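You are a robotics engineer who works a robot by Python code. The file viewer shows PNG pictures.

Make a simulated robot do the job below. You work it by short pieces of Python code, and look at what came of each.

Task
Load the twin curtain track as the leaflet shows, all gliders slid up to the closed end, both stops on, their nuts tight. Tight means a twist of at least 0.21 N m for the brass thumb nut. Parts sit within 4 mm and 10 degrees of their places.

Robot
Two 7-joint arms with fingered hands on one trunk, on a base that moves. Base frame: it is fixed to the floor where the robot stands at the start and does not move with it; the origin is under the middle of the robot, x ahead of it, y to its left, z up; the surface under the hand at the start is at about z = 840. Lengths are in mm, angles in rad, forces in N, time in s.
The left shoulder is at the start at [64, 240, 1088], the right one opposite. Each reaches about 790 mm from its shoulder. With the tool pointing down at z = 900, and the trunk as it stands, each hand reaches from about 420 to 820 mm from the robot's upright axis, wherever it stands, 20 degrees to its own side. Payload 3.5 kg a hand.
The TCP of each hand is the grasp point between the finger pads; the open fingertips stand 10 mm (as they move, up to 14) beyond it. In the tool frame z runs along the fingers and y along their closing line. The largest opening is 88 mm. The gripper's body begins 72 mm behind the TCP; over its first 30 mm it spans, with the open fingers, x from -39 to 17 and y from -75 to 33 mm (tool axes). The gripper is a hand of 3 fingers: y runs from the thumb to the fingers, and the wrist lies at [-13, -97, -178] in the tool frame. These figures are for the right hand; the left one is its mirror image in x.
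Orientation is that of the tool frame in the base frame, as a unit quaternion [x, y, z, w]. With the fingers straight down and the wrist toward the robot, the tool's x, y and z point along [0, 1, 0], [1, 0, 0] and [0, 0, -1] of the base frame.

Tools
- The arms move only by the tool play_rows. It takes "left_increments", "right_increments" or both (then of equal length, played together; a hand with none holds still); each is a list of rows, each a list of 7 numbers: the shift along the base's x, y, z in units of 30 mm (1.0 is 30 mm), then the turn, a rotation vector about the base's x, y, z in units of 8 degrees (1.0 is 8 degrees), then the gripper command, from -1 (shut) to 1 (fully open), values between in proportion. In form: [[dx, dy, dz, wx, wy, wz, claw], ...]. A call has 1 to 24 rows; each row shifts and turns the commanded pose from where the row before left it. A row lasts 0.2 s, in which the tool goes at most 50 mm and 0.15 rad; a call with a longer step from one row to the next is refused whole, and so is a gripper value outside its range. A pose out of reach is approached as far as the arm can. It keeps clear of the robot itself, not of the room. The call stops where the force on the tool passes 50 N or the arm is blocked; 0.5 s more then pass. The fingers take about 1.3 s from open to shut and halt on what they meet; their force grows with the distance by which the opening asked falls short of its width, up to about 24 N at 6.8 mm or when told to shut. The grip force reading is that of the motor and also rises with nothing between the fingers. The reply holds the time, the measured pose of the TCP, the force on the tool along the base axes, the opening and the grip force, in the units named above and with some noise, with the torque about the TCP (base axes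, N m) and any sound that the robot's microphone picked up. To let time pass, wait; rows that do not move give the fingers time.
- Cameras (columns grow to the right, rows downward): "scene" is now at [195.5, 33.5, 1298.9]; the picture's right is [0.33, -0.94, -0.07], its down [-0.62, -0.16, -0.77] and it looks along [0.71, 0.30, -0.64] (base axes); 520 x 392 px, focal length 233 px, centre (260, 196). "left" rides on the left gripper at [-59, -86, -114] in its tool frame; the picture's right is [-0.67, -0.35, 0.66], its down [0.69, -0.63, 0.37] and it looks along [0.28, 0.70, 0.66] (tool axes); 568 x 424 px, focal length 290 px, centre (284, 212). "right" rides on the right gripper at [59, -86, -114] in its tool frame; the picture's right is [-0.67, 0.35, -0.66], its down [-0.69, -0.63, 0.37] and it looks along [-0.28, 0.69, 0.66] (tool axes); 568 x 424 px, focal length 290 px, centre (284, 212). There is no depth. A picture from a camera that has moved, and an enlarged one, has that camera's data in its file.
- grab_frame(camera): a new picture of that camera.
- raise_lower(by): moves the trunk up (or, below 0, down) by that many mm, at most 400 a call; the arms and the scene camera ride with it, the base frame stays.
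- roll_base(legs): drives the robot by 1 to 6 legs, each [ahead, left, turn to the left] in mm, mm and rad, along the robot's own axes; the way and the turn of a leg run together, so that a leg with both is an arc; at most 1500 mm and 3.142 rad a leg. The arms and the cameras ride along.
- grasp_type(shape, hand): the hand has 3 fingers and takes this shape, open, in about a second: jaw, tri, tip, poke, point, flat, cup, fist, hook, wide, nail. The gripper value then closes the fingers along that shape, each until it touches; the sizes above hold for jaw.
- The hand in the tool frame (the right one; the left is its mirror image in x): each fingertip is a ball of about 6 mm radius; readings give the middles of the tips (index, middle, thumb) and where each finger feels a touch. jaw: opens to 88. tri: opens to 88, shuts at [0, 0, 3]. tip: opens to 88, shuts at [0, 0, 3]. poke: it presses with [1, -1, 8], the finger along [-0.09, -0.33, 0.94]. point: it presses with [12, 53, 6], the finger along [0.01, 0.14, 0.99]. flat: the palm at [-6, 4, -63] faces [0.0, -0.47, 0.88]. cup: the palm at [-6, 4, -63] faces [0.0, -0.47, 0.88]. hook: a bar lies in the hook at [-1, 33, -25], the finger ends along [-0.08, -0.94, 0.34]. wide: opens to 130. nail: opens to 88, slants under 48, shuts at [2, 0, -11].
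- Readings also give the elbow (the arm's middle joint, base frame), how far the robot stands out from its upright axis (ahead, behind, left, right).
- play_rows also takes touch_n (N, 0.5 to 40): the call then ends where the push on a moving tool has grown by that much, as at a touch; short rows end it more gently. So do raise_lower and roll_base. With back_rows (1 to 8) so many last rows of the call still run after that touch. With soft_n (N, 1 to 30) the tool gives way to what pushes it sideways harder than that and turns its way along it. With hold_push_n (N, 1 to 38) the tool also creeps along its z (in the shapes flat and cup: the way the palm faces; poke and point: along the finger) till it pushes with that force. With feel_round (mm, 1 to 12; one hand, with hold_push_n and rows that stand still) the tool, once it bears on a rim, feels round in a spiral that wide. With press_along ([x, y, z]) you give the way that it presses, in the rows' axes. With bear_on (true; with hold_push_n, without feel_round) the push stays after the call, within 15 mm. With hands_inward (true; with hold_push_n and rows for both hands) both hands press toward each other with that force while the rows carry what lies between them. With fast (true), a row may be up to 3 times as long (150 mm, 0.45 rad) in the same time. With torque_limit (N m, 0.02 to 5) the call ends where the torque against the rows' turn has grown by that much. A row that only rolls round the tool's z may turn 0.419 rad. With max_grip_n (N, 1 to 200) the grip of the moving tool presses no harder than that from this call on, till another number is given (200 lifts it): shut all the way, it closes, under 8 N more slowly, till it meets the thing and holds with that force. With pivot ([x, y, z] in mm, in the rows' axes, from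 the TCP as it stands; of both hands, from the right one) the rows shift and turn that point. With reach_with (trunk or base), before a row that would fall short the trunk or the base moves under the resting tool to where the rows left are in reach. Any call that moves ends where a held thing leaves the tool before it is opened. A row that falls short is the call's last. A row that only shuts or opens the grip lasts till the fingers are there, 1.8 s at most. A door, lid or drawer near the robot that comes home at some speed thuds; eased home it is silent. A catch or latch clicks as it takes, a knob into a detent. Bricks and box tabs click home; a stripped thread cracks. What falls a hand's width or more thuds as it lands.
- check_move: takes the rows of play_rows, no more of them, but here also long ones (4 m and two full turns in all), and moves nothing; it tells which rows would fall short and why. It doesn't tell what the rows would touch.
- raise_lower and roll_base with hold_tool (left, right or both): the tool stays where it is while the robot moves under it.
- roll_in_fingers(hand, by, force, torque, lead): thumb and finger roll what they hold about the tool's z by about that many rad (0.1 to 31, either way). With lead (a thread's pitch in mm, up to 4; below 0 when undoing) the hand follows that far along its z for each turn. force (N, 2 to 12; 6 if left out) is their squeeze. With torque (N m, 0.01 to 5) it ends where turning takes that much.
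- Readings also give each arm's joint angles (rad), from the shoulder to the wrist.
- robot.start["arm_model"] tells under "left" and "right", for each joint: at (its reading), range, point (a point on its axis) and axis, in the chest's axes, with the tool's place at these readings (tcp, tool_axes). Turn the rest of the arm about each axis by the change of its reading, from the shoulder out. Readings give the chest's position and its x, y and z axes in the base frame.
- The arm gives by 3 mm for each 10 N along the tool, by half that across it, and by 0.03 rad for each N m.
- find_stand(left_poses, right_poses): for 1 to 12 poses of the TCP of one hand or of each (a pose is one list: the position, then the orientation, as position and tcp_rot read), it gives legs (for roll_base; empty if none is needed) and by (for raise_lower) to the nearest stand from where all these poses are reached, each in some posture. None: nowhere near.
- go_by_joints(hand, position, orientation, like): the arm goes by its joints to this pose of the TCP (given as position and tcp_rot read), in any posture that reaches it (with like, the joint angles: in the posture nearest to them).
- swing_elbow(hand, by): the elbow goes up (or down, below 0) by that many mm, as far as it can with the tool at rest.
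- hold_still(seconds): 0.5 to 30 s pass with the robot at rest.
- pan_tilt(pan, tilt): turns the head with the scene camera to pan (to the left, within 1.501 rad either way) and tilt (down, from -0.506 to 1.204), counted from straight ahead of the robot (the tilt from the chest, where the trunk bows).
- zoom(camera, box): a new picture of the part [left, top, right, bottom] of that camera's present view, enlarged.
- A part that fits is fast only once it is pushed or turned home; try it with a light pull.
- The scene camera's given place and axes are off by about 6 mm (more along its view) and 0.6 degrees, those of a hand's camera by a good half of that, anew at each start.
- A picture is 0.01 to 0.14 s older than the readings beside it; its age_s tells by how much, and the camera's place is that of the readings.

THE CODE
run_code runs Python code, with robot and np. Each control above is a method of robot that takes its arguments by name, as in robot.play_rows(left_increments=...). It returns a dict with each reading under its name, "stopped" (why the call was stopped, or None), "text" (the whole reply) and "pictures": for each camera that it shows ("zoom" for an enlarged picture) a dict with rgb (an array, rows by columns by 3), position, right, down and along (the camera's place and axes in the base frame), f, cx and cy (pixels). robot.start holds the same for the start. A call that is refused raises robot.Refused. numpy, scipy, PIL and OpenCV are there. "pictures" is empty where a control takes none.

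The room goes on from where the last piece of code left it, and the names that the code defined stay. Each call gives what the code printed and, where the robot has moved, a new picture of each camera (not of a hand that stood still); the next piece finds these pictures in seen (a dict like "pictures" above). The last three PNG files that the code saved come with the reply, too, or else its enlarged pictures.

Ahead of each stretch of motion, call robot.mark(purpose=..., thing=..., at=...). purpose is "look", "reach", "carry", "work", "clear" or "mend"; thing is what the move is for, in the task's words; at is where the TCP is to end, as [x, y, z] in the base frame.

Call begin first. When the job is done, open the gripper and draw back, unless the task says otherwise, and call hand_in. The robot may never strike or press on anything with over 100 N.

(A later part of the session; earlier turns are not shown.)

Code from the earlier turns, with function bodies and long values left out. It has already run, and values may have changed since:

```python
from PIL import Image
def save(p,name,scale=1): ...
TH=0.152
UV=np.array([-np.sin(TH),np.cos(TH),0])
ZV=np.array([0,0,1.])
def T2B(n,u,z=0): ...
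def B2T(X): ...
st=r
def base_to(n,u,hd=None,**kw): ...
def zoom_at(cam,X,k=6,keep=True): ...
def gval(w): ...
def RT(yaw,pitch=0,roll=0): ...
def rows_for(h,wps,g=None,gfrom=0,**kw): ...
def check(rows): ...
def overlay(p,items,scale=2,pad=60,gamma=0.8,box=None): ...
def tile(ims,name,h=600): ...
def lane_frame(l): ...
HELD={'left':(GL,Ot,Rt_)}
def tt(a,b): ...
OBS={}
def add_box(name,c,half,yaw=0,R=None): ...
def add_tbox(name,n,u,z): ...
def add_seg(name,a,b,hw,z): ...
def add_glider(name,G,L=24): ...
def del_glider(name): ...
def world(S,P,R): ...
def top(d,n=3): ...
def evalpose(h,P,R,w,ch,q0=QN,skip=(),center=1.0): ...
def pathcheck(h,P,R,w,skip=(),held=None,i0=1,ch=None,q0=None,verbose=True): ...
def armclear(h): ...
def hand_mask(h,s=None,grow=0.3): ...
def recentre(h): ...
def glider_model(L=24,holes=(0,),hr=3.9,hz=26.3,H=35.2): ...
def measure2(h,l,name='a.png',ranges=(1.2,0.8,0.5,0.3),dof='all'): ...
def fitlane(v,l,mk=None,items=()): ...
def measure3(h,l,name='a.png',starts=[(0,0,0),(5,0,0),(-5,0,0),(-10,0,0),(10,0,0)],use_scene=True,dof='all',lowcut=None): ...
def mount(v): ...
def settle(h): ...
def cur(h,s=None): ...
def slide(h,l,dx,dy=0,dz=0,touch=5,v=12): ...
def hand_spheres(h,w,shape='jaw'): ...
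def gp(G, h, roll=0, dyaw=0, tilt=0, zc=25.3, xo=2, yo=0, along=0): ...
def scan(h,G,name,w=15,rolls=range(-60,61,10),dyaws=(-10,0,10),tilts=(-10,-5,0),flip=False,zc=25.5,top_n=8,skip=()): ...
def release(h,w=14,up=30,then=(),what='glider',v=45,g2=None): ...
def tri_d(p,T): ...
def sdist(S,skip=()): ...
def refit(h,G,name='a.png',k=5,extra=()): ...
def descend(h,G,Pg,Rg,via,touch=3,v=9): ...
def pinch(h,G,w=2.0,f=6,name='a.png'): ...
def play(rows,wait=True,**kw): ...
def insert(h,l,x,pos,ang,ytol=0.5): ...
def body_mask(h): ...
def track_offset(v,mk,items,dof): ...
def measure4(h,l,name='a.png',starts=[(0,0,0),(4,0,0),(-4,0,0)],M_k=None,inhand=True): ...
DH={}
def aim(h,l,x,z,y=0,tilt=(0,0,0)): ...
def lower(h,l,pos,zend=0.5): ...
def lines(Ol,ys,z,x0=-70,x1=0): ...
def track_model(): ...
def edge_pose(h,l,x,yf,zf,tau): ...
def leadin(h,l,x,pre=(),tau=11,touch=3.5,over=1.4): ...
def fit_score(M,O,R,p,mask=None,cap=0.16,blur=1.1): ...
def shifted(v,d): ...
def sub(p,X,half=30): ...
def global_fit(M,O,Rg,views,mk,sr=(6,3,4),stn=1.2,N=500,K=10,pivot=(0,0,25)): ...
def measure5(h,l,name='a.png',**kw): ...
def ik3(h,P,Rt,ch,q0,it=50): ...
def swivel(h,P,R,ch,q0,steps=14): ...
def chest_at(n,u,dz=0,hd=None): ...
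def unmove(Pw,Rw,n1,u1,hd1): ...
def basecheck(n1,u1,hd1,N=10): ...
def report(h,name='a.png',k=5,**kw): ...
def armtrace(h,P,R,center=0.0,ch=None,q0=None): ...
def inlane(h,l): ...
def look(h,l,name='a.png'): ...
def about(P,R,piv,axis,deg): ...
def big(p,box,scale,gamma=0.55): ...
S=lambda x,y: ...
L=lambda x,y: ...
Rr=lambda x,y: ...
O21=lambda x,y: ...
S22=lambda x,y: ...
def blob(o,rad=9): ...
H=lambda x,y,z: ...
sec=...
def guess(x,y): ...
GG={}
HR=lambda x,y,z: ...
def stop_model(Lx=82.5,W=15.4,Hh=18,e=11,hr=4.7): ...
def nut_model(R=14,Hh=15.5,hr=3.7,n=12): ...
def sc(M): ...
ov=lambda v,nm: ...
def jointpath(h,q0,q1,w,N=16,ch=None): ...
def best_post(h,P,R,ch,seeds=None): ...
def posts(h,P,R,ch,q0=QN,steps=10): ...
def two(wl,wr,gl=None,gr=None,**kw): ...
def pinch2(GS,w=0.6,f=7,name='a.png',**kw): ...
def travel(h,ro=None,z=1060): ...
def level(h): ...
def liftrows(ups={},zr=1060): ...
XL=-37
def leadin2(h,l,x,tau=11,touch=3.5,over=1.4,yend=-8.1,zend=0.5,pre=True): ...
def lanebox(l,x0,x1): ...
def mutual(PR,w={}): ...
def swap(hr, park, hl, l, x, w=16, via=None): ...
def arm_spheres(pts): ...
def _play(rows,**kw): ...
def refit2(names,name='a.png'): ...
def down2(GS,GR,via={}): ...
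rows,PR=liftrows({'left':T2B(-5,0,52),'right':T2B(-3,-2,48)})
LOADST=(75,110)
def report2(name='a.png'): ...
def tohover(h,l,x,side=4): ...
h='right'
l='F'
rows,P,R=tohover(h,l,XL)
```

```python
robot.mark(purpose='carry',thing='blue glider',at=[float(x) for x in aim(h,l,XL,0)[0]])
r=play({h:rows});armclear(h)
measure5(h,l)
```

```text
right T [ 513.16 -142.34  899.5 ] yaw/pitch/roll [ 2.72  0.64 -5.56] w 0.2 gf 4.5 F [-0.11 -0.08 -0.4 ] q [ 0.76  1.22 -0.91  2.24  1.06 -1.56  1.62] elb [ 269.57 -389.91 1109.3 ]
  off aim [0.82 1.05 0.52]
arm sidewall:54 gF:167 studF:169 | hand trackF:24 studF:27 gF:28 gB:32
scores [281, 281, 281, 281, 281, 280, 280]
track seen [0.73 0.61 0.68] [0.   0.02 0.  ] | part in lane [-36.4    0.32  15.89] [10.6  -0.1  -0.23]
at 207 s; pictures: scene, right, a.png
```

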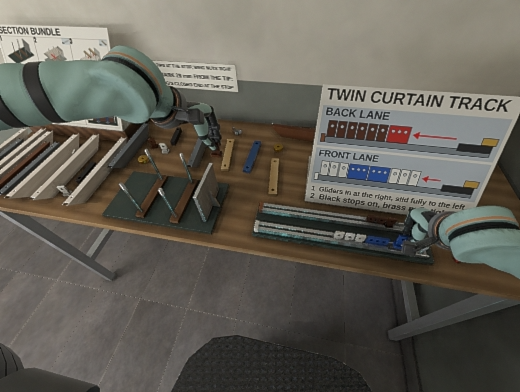

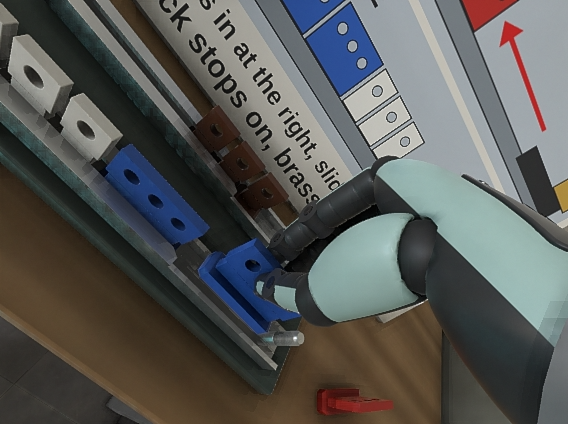

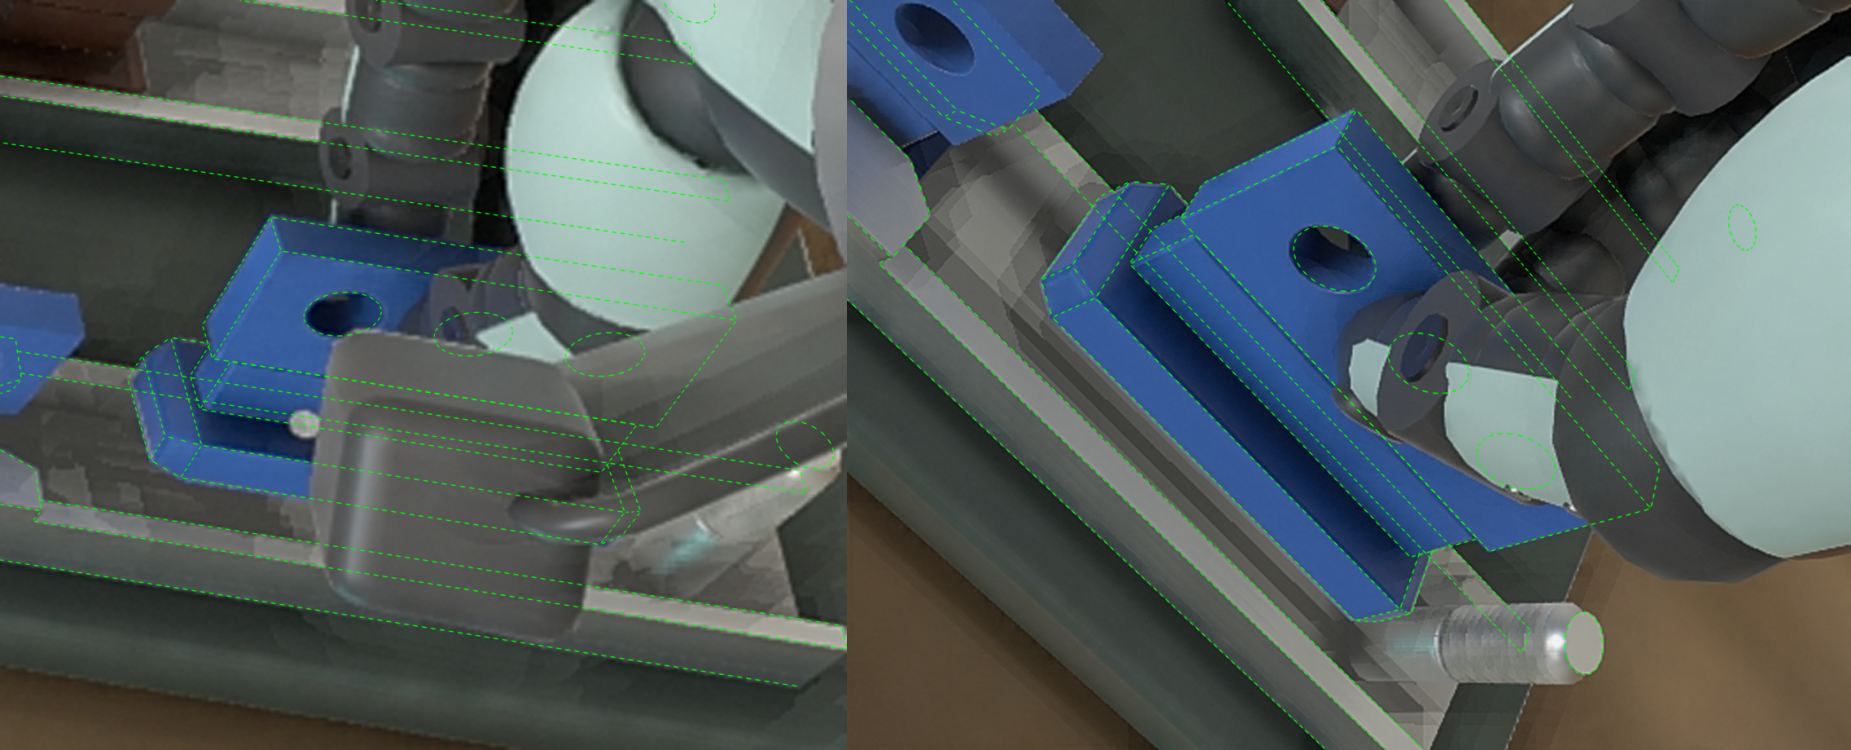

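```python
r=leadin2(h,l,XL);look(h,l)
```

```text
right T [ 508.12 -141.57  884.8 ] yaw/pitch/roll [ 3.42 -9.44 -5.66] w 0.2 gf 4.7 F [-0.26 -0.37  0.  ] q [ 0.61  1.21 -0.91  2.31  0.7  -1.48  1.69] elb [ 245.96 -397.42 1087.6 ]
  off aim [-0.55  1.04  0.67]
mean F in lane [-0.02  0.24  0.71]
in lane (array([-35.83,   0.59,   1.19]), array([ 0.32, -0.31,  0.36])) F [-0.26 -0.37  0.  ] gf 4.7
at 210 s; pictures: scene, right, a.png
```

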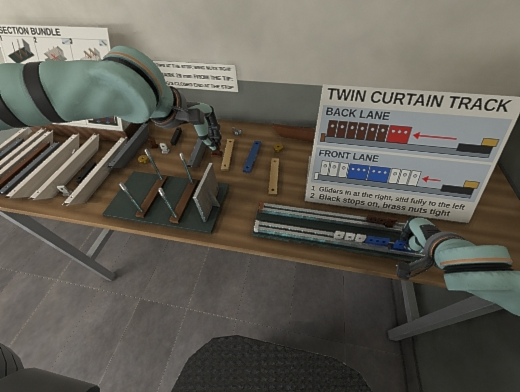

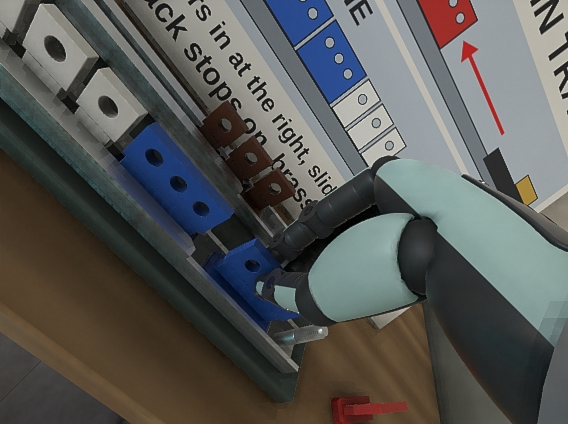

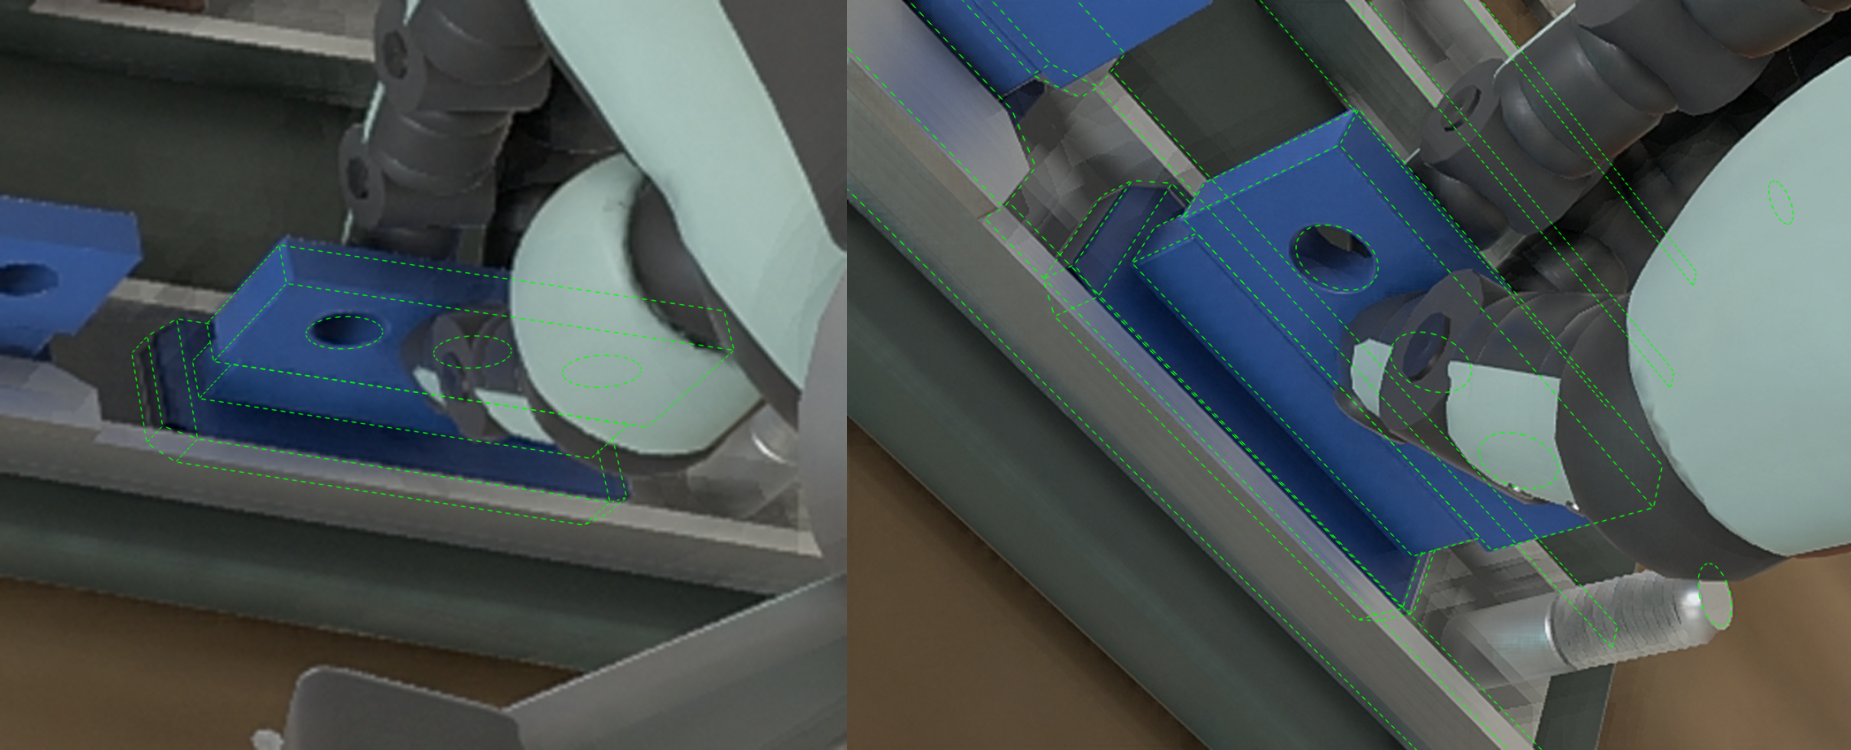

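```python
robot.mark(purpose='work',thing='blue glider',at=[float(x) for x in cur(h)[0]+96*UV])
r=slide(h,l,96,dy=0,dz=-0.3,touch=5);look(h,l)
```

```text
right T [507.  -46.5 884.7] yaw/pitch/roll [ 3.35 -9.52 -5.75] w 0.2 gf 7.3 F [ 0.99 -1.47  3.2 ] q [ 0.71  0.85 -0.98  2.27  0.78 -1.89  1.83] elb [ 298.13 -321.04 1022.9 ]
  off aim [-1.49 -0.89 -0.97]
in lane (array([59.25,  2.01, -0.09]), array([ 0.15, -0.2 ,  0.17])) F [ 0.99 -1.47  3.2 ] gf 7.3
at 214 s; pictures: scene, right, a.png
```

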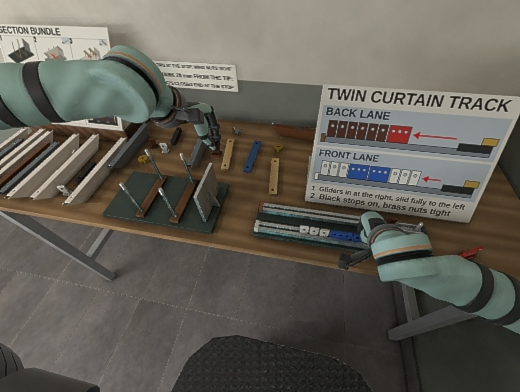

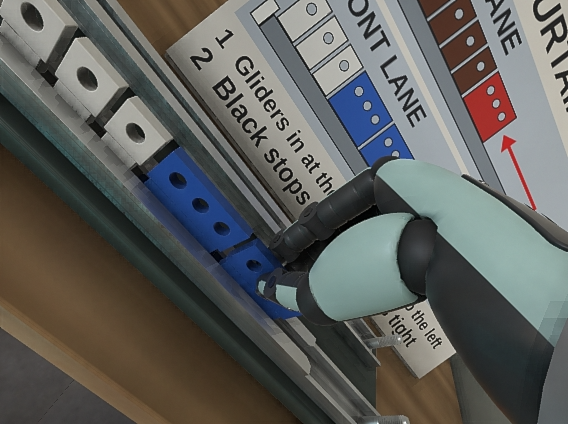

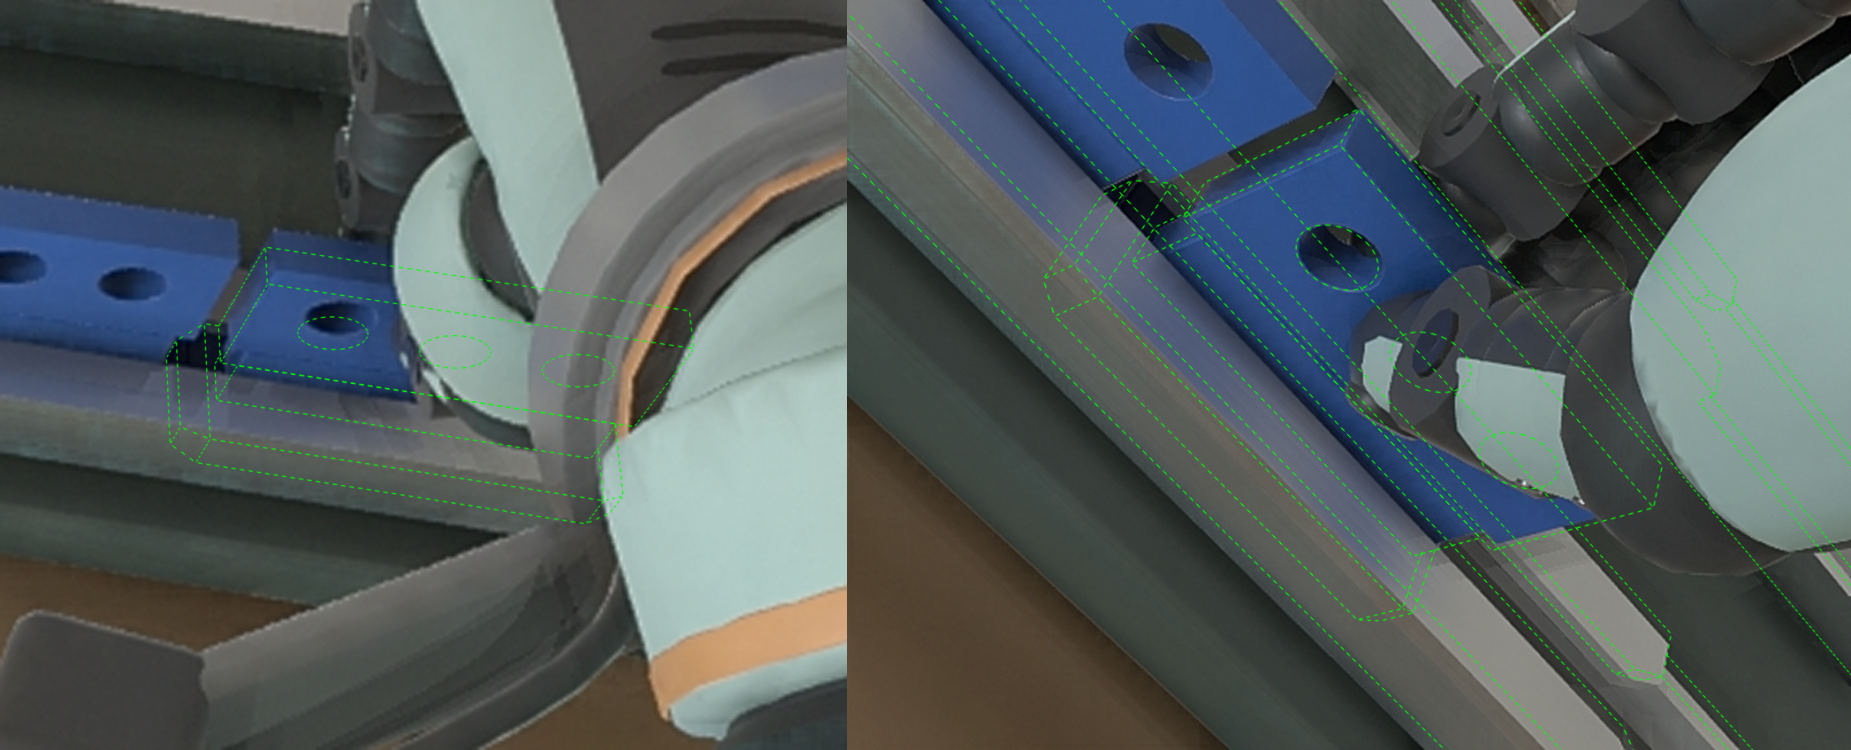

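```python
lanebox('F',35,212)
def parkR():
    x,y,hd=st['robot x, y, heading'];b=B2T([x,y,0]);return (T2B(b[0]+615,b[1]-255,1150),RT(5,-12,0))
h='left';l='B';XS=-48
Ph,Rh=edge_pose(h,l,XS,-6.6,14.5,10);Pe,Re=aim(h,l,XS,0)
rr,P,R=rows_for(h,[(Ph+T2B(-3,30,50),Rh),(Ph,Rh),(Pe,Re)]);print(check({h:rr})[:400]);pathcheck(h,P,R,1,held=HELD[h])
rows,P,R=release('right',w=20,then=[(T2B(530,-60,1000),RT(4,-10,-3)),parkR()])
pathcheck('right',P,R,20,i0=3);print(check({'right':rows})[:100])
```

```text
left hand would fall short: row 13 (row 13: the arm would meet the robot's body; short by 7.0 mm and 0.035 rad; the last pose is in reach with the trunk moved by -50.0 mm; with reach_with the robot looks for a place from which the rows are in reach)
left fingertips at the last pose, as now bent (base frame): [[588.0, -74.0, 882.0], [588.0, -60.0, 879.0], [575.0, -70.0, 880.0]]
14 rows | hand trackB:7@14 gB:10@13 studB:12@14 table:32@14 trackF:34@14 | arm gF:121@14 gB:141@14 | held trackB:-11@14 gB:4@12 studB:12@13 | margin 0.15 ik err 0.0
11 rows | hand gF:6@3 trackF:25@3 gB:33@3 trackB:41@3 table:50@3 | arm sidewall:98@8 table:157@3 | held  | margin 0.18 ik err 0.0
every row is in reach
right fingertips at the last pose, as now bent (base frame): [[706.0, -40.0, 1
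at 214 s; pictures: scene
```

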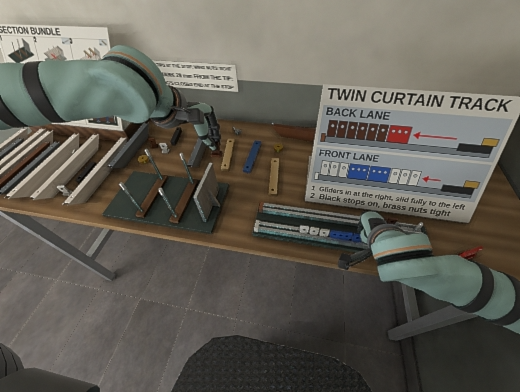

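```python
robot.mark(purpose='clear',thing='blue glider',at=[float(x) for x in P[-1]])
r=play({'right':rows});HELD['right']=None;print(st['stands out'])
LST=(85,35)
basecheck(*LST,TH)
wp=[unmove(a,b,*LST,st['robot x, y, heading'][2]) for a,b in[(Ph+T2B(-3,30,50),Rh),(Ph,Rh),(Pe,Re)]]
rr,P,R=rows_for(h,wp);print(check({h:rr})[:400])
```

```text
right T [ 687.36 -153.65 1148.4 ] yaw/pitch/roll [  5.03 -11.77  -0.11] w 19.3 gf 0.1 F [-0.43  0.47  0.2 ] q [ 1.19  1.02 -0.48  1.66  1.46 -1.69  1.1 ] elb [ 360.09 -333.27 1161.2 ]
  off aim [ 0.99 -3.28 -0.77]
[659.0, 256.0, 553.0, 514.0]
left during base move: jigplate:76 post1:125 post0:137 trackB:168
right during base move: sidewall:45 leaflet_top:55 leaflet:58 prop:89
every row is in reach
left fingertips at the last pose, as now bent (base frame): [[563.0, -9.0, 881.0], [563.0, 5.0, 878.0], [551.0, -5.0, 880.0]]
at 218 s; pictures: scene, right
```

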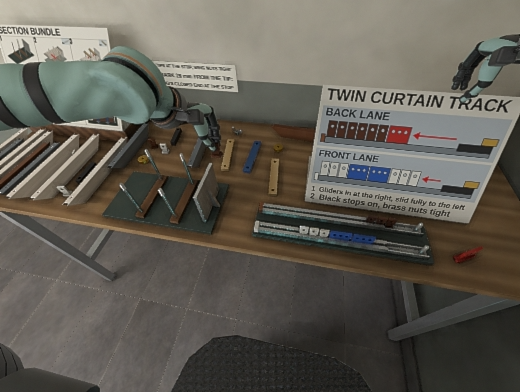

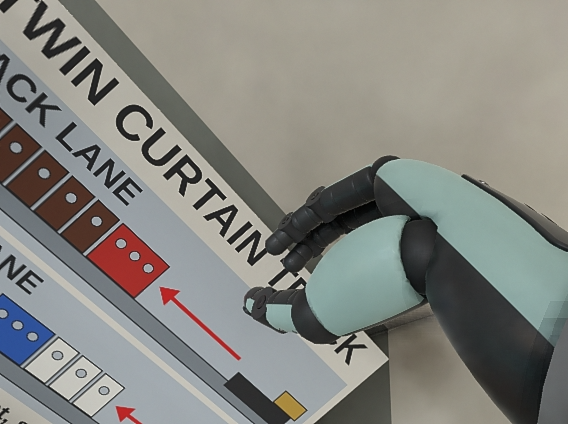

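```python
robot.mark(purpose='carry',thing='brown glider',at=[float(x) for x in Pe])
r=base_to(*LST);settle('left');settle('right')
def tohover(h,l,x,side=4,via=()):
    DH[h]=np.zeros(3);Ph,Rh=edge_pose(h,l,x,-6.6,14.5,10)
    rows,P,R=rows_for(h,list(via)+[(Ph+T2B(0,side,50),Rh,45),(Ph,Rh,18)])
    pathcheck(h,P,R,1,held=HELD[h]);print(check({h:rows})[:200]);return rows,P,R
rows,P,R=tohover(h,l,XS,side=6)
```

```text
base [85.78 34.91] 0.151 out [659.0, 251.0, 550.0, 516.0]
13 rows | hand gB:14@13 studB:15@13 trackB:21@13 leaflet:45@13 table:46@13 | arm gF:147@13 gB:155@13 | held trackB:4@13 gB:12@12 studB:12@13 | margin 0.38 ik err 0.0
every row is in reach
left fingertips at the last pose, as now bent (base frame): [[591.0, -69.0, 897.0], [592.0, -56.0, 893.0], [579.0, -66.0, 898.0]]
at 220 s; pictures: scene, right, left
```

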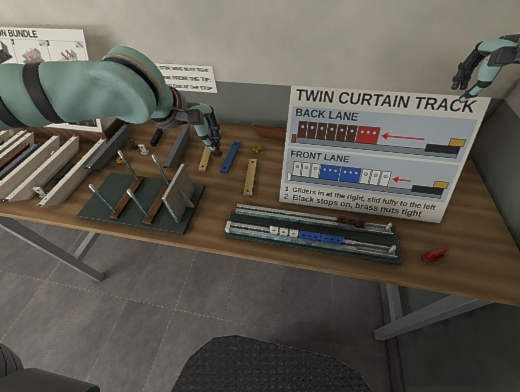

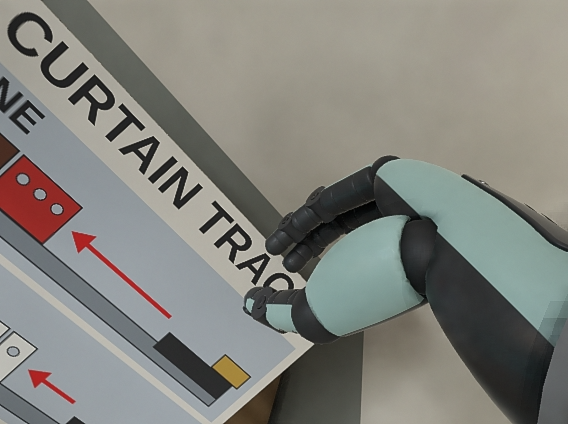

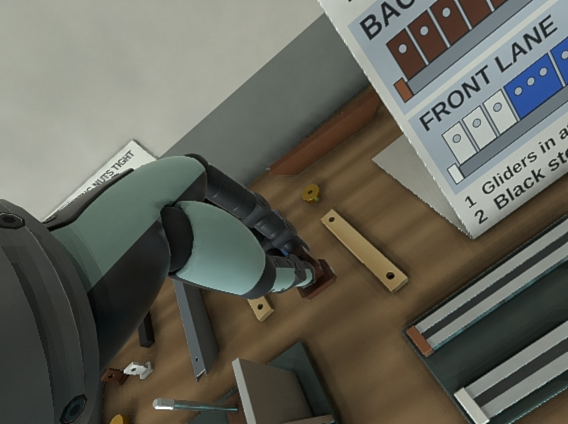

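```python
r=play({h:rows});armclear(h)
measure5(h,l)
```

```text
left T [ 569.8  -153.65  898.9 ] yaw/pitch/roll [ -6.44   7.86 -13.28] w 0.0 gf 7.7 F [-1.26 -0.31  0.6 ] q [ 1.56  0.09 -1.44  1.21  1.31 -1.29  1.94] elb [ 427.64  184.98 1142.1 ]
  off aim [ 1.11  2.05 -0.16]
arm gF:150 gB:158 studF:170 | hand gB:13 studB:17 trackB:21 leaflet:44
scores [165, 163, 162, 162, 162, 162, 160]
track seen [-0.67 -0.14  0.6 ] [0. 0. 0.] | part in lane [-45.66   0.77  15.95] [ 9.03  1.86 -4.49]
at 223 s; pictures: scene, left, a.png
```

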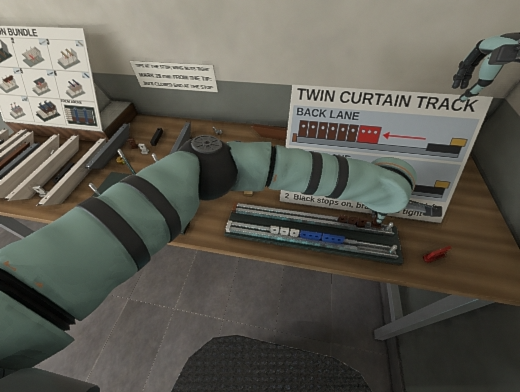

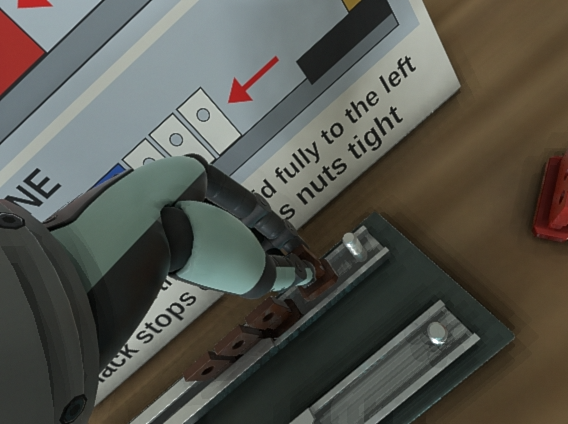

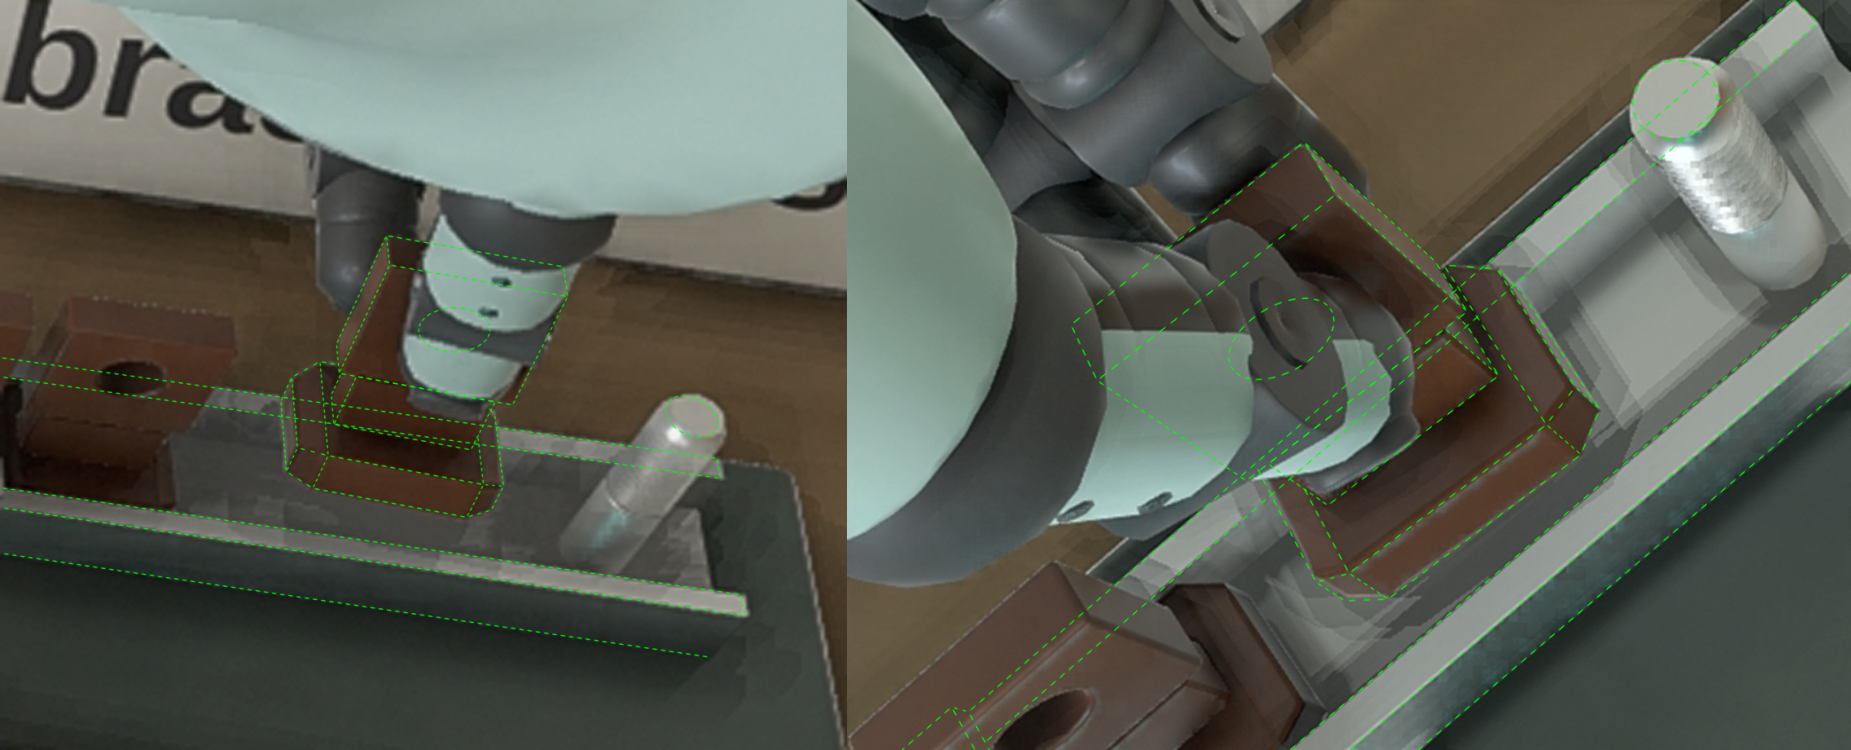

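```python
r=leadin2(h,l,XS+1);look(h,l)
```

```text
left T [ 565.75 -154.34  885.3 ] yaw/pitch/roll [ -1.83  -1.22 -10.89] w 0.0 gf 7.3 F [ 0.18 -0.84  0.6 ] q [ 1.58  0.04 -1.55  1.25  1.15 -1.38  2.22] elb [ 427.5   170.23 1139.6 ]
  off aim [0.37 1.27 0.44]
mean F in lane [-0.18  0.54  0.98]
in lane (array([-45.72,  -0.44,   0.94]), array([ 0.08, -0.05,  0.1 ])) F [ 0.18 -0.84  0.6 ] gf 7.3
at 225 s; pictures: scene, left, a.png
```

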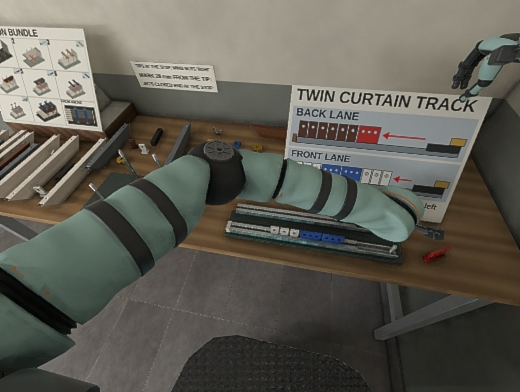

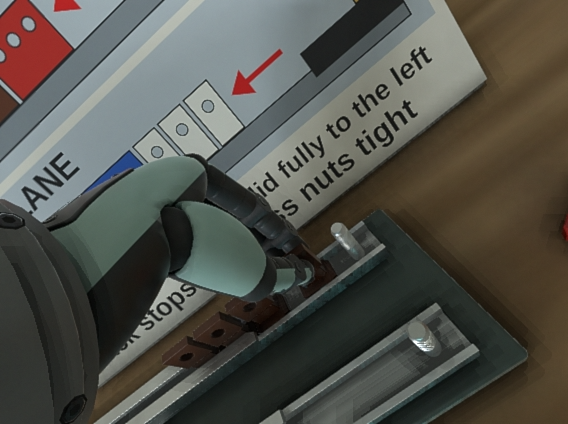

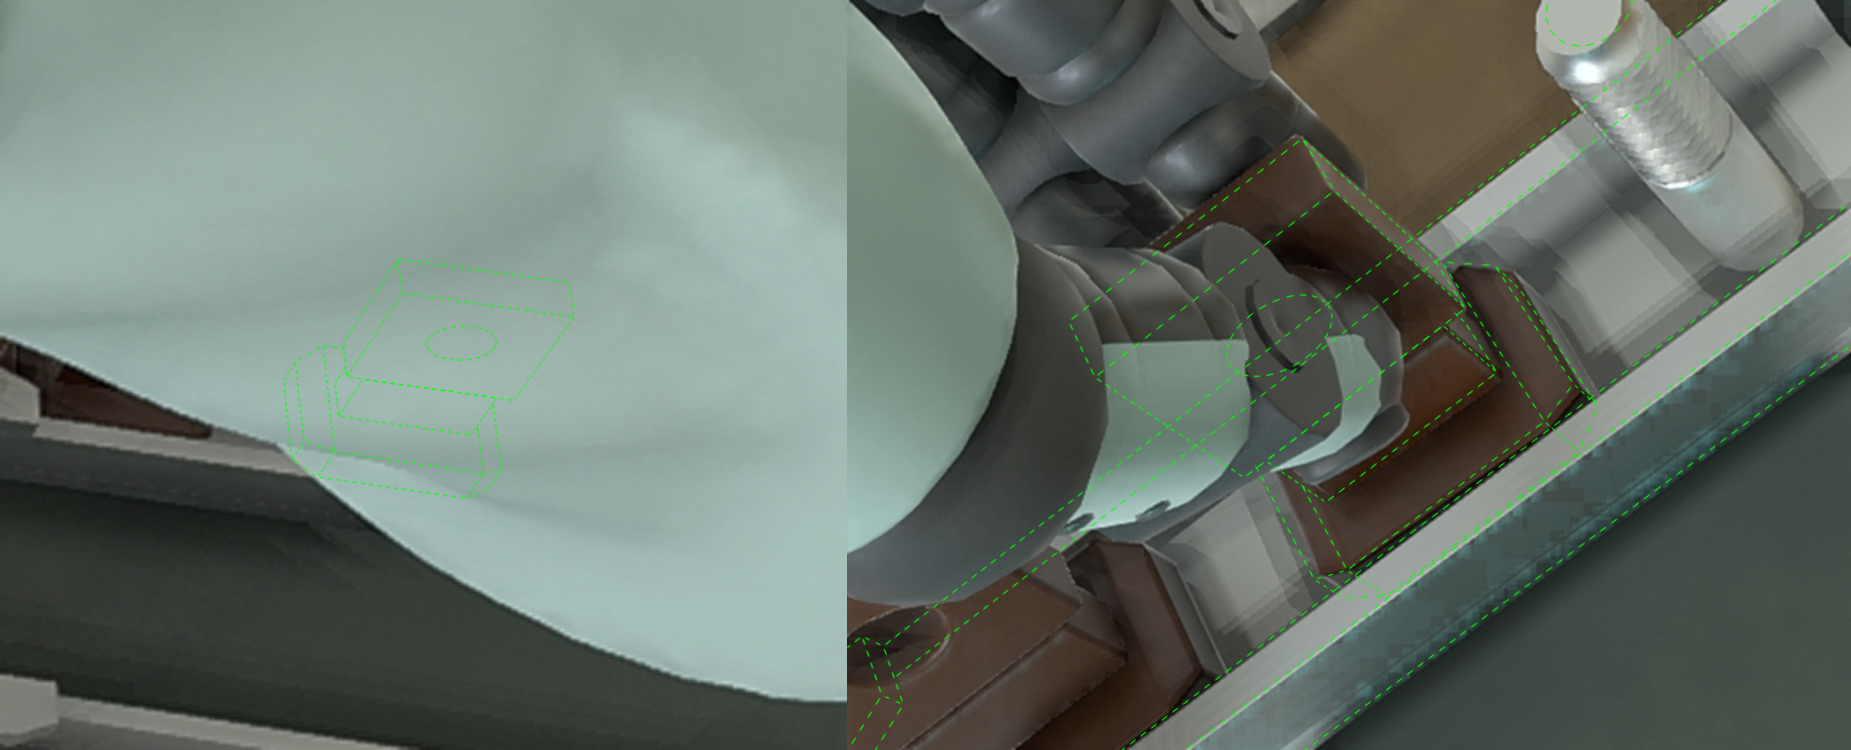

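```python
robot.mark(purpose='work',thing='brown glider',at=[float(x) for x in cur(h)[0]+36*UV])
r=slide(h,l,36,dy=0.2,dz=0,touch=4)
def look1(h,l,name='a.png',k=None):
    M,Ot,Rt_=HELD[h];P,R=cur(h);O,Rg=P+R@Ot,R@Rt_;cen=O+Rg@M.P.mean(0)
    zA=zoom_at(h,cen,k=k or(3.5 if M.L<30 else 2.6))
    Image.fromarray(overlay(zA,[(M,O,Rg)],scale=1.6,box=[0,0,568,424])).save(name)
    print('in lane',inlane(h,l),'F',B2T(st[h+'_ft_force']),'gf',st[h+'_grasp_force'])
look1(h,l)
```

```text
left T [ 565.48 -117.17  886.4 ] yaw/pitch/roll [ -1.67  -1.2  -10.89] w 0.6 gf 7.4 F [ 0.52  0.12 -0.5 ] q [ 1.55  0.16 -1.56  1.42  1.12 -1.41  2.27] elb [ 439.42  204.42 1142.  ]
  off aim [0.04 0.8  0.59]
in lane (array([-8.87, -0.3 ,  1.53]), array([ 0.06, -0.14,  0.1 ])) F [ 0.52  0.12 -0.5 ] gf 7.4
at 227 s; pictures: scene, left, a.png
```

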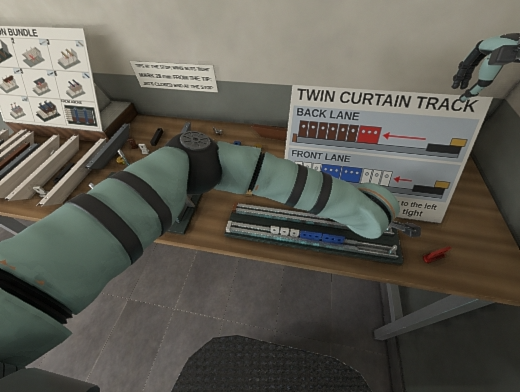

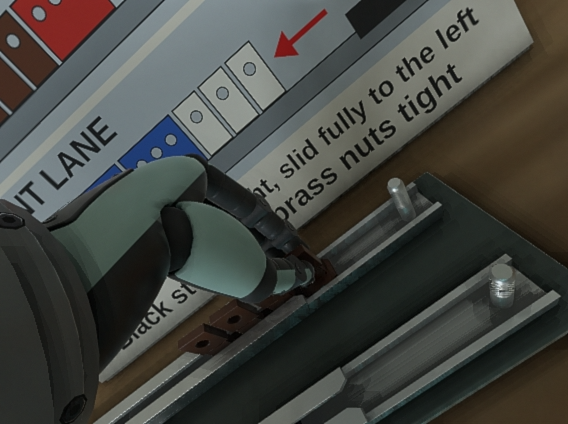

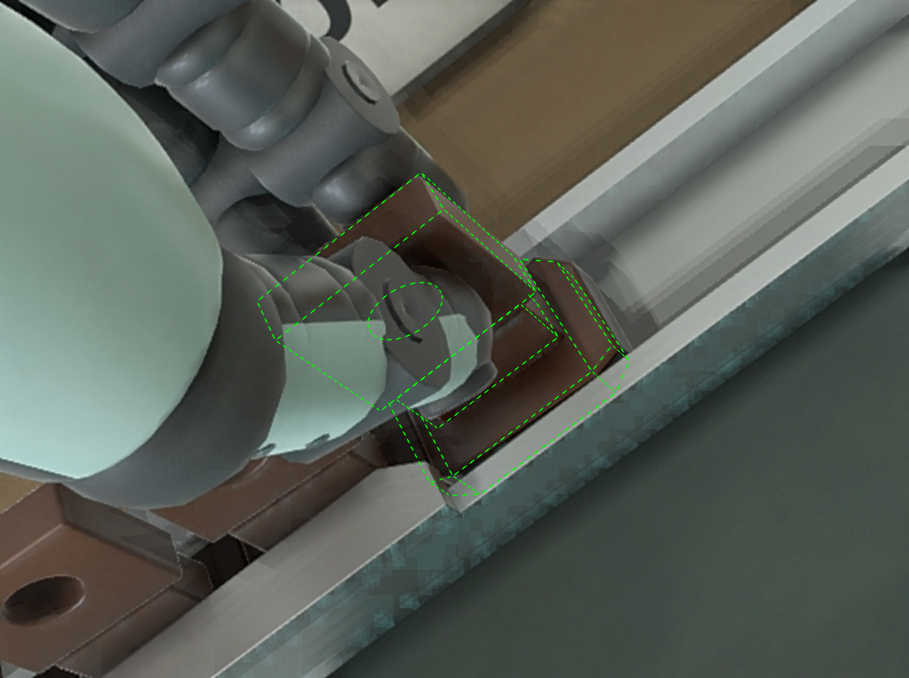

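```python
from scipy.optimize import differential_evolution as DE
def sect_d(S,a,b):
    # mitred section between hole points a (far), b (near); S in base frame
    A=T2B(*a[:2]);B=T2B(*b[:2]);ex=(A-B)/np.linalg.norm(A-B);ey=np.cross(ZV,ex);c=(A+B)/2;Lh=np.linalg.norm(A-B)/2+28
    x=np.abs((S[:,:3]-c)@ex);y=np.abs((S[:,:3]-c)@ey)-8.1;z=S[:,2]-881
    d1=z;d2=((x-Lh)-z)/np.sqrt(2);dp=np.maximum(d1,d2)
    tipz=(x>Lh)&((x-Lh)+z>0);dp=np.where(tipz,np.hypot(x-Lh,z),dp)
    return float((np.hypot(np.maximum(dp,0),np.maximum(y,0))+np.minimum(np.maximum(dp,y),0)-S[:,3]).min())
def clr(h,G,nm,p,w,flip=0):
    ro,dy,ti,zc,al,yo=p;G=dict(G);G['yaw']+=180*flip
    P,R=gp(G,h,ro,dy,ti,zc=zc,yo=yo,along=al);S=world(hand_spheres(h,w),P,R)
    d=sdist(S,(nm,nm+'_foot','C2'));d['C2']=sect_d(S,*sec['C2']);d2=sdist(S)[nm]
    return d,d2
keep=dict(OBS)
for k in list(OBS):
    if k not in('C2','C3','shelf','leaflet2','leftsects','G4','B5','W4','table','C1'):del OBS[k]
for nm in('B5','W4'):
    for hh,fl in(('left',0),('right',1)):
        def f(p):
            d,d2=clr(hh,GG[nm],nm,p[:6],p[6],fl);return -min(min(d.values()),d2+2.0)
        rs=DE(f,[(-55,45),(-25,25),(-22,22),(24,29),(-3.5,3.5),(-4,4),(8,16)],maxiter=18,popsize=10,seed=1,polish=False)
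        d,d2=clr(hh,GG[nm],nm,rs.x[:6],rs.x[6],fl);print(nm,hh,fl,rs.x.round(1),{k:round(v,1) for k,v in sorted(d.items(),key=lambda a:a[1])[:3]},'tab',round(d2,1))
OBS.update(keep)
```

```text
B5 left 0 [-34.   22.8 -21.2  24.7   3.1   2.1   8.9] {'C2': 1.4, 'leaflet2': 2.6, 'shelf': 2.9} tab -0.6
B5 right 1 [20.6 24.8 19.8 28.4 -3.  -0.2 12.5] {'C2': 3.2, 'C3': 4.4, 'leaflet2': 15.3} tab 1.2
W4 left 0 [-35.8  24.  -14.4  28.6   3.5   2.3   9.1] {'C2': 1.8, 'C3': 3.0, 'table': 19.9} tab -0.7
W4 right 1 [ 3.2 23.4 16.  28.7 -2.5 -1.1  8.1] {'C2': 1.1, 'C3': 2.1, 'table': 19.1} tab -0.8
at 227 s; pictures: none, as the robot has not moved
```

```python
C2o=(np.array(sec['C2'][0]),np.array(sec['C2'][1]))
def setC2(du,dyaw):
    a,b=C2o;c=(a+b)/2;t=np.radians(dyaw);Rm=np.array([[np.cos(t),-np.sin(t),0],[np.sin(t),np.cos(t),0],[0,0,1]])
    a,b=c+Rm@(a-c)+[0,du,0],c+Rm@(b-c)+[0,du,0];sec['C2']=(a,b);d=(a-b)/np.linalg.norm(a-b);add_seg('C2',(a+28*d)[:2],(b-28*d)[:2],8.2,(841,881));return a,b
print(setC2(-19,-6))
for nm in('B5','W4'):
    print(nm);scan('left',GG[nm],nm,w=14,rolls=range(-30,21,10),dyaws=(-15,-8,0,8,15),tilts=(-10,-5,0),top_n=4,zc=26)
setC2(0,0)
GC2=dict(c=T2B(*((C2o[0]+C2o[1])/2)[:2],841),yaw=-90+np.degrees(np.arctan2(C2o[0][1]-C2o[1][1],C2o[0][0]-C2o[1][0])))
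print(B2T(GC2['c']),GC2['yaw'])
for stand in[(203,735),(165,735),(165,700)]:
    ch=chest_at(*stand,dz=-70)
    for nm,hh,G,a in[('C2','left',GC2,(0,0,-3,31)),('W4','left',GG['W4'],(-10,0,-5,25.3)),('B7','right',GG['B7'],(12,0,-5,25.3))]:
        P,R=gp(G,hh,*a);ps=posts(hh,P,R,ch);b=max(ps,key=lambda a:min(a[0],0.5)+min(a[1],60)/120) if ps else None
        print(stand,nm,top(sdist(world(hand_spheres(hh,26 if nm=='C2' else 14),P,R),(nm,nm+'_foot')),3),'none' if b is None else f'm{b[0]:.2f} clr{b[1]:.0f} {b[2].round(1)}')
```

```text
(array([729.6 , 814.53, 881.  ]), array([487.  , 838.37, 881.  ]))
B5
  roll 10 dyaw -15 tilt -10 C2:15 leaflet2:15 shelf:16
  roll 20 dyaw 0 tilt -10 C2:13 leaflet2:14 shelf:14
  roll 10 dyaw -8 tilt -10 leaflet2:13 shelf:14 C2:15
  roll 10 dyaw -15 tilt -5 C2:13 leaflet2:14 shelf:14
W4
  roll -20 dyaw 15 tilt 0 C3:14 C2:15 table:18
  roll -10 dyaw 15 tilt -5 C3:14 C2:14 table:18
  roll -20 dyaw 8 tilt 0 C3:13 C2:13 table:18
  roll 0 dyaw 15 tilt -10 C2:14 C3:14 table:17
[608.3  845.45 841.  ] -89.61326639380881
(203, 735) C2 SB:23 table:23 C3:31 m0.53 clr123 [ 1.6  1.1 -2.   1.9  2.3 -0.4 -0.9]
(203, 735) W4 C2:-9 C3:11 table:18 m0.61 clr108 [ 1.2  1.1 -1.5  1.7  2.2 -0.6 -0.5]
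(203, 735) B7 table:18 W6:26 GL:31 m0.72 clr46 [ 1.5  0.9 -1.8  1.6  0.9 -0.4  1.5]
(165, 735) C2 SB:23 table:23 C3:31 m0.57 clr123 [ 1.4  1.  -1.7  1.8  2.3 -0.6 -0.8]
(165, 735) W4 C2:-9 C3:11 table:18 m0.58 clr108 [ 1.2  1.  -1.3  1.5  2.3 -0.8 -0.5]
(165, 735) B7 table:18 W6:26 GL:31 m0.54 clr46 [ 1.6  0.8 -2.   1.4  1.  -0.2  1.4]
(165, 700) C2 SB:23 table:23 C3:31 m0.51 clr123 [ 1.4  1.1 -1.6  1.8  2.3 -0.7 -0.9]
(165, 700) W4 C2:-9 C3:11 table:18 m0.52 clr108 [ 1.1  1.1 -1.3  1.5  2.3 -0.9 -0.6]
(165, 700) B7 table:18 W6:26 GL:31 m0.52 clr46 [ 1.7  0.7 -2.   1.4  1.  -0.3  1.5]
at 227 s; pictures: none, as the robot has not moved
```

```python
lanebox('B',-20,74)
PICKST=(180,735)
rows,P,R=release(h,w=17,then=[(T2B(570,-40,1010),RT(-20,-3,-8)),(travel('left',z=1075),RT(-85,-3,0))],g2=gval(26))
pathcheck(h,P,R,17,i0=3);print(check({h:rows})[:200])
robot.mark(purpose='clear',thing='brown glider',at=[float(x) for x in P[-1]])
r=play({h:rows});HELD[h]=None
basecheck(*PICKST,TH)
Ol,Rl=lane_frame('B');save(zoom_at('scene',Ol+Rl@np.array([60,30,15]),k=3.5),'a.png',1.5)
```

```text
15 rows | hand gB:6@3 trackB:27@3 trackF:41@3 leaflet:48@3 table:51@3 | arm gF:141@3 gB:161@3 | held  | margin 0.36 ik err 0.0
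every row is in reach
left fingertips at the last pose, as now bent (base frame): [[531.0, 301.0, 1072.0], [545.0, 304.0, 1072.0], [533.0, 314.0, 1072.0]]
left T [ 575.19  222.98 1075.7 ] yaw/pitch/roll [-84.9   -3.06  -0.49] w 23.4 gf 0.0 F [ 0.19  0.58 -0.8 ] q [ 1.39  1.25 -1.08  1.67  2.56 -1.36 -0.46] elb [ 345.49  499.34 1227.9 ]
  off aim [ 0.11 -2.03  0.98]
left during base move: post3:87 post1:89 jigplate:106 post0:135
right during base move: leaflet_top:37 leaflet:39 sidewall:45 prop:82
at 232 s; pictures: scene, left, a.png
```

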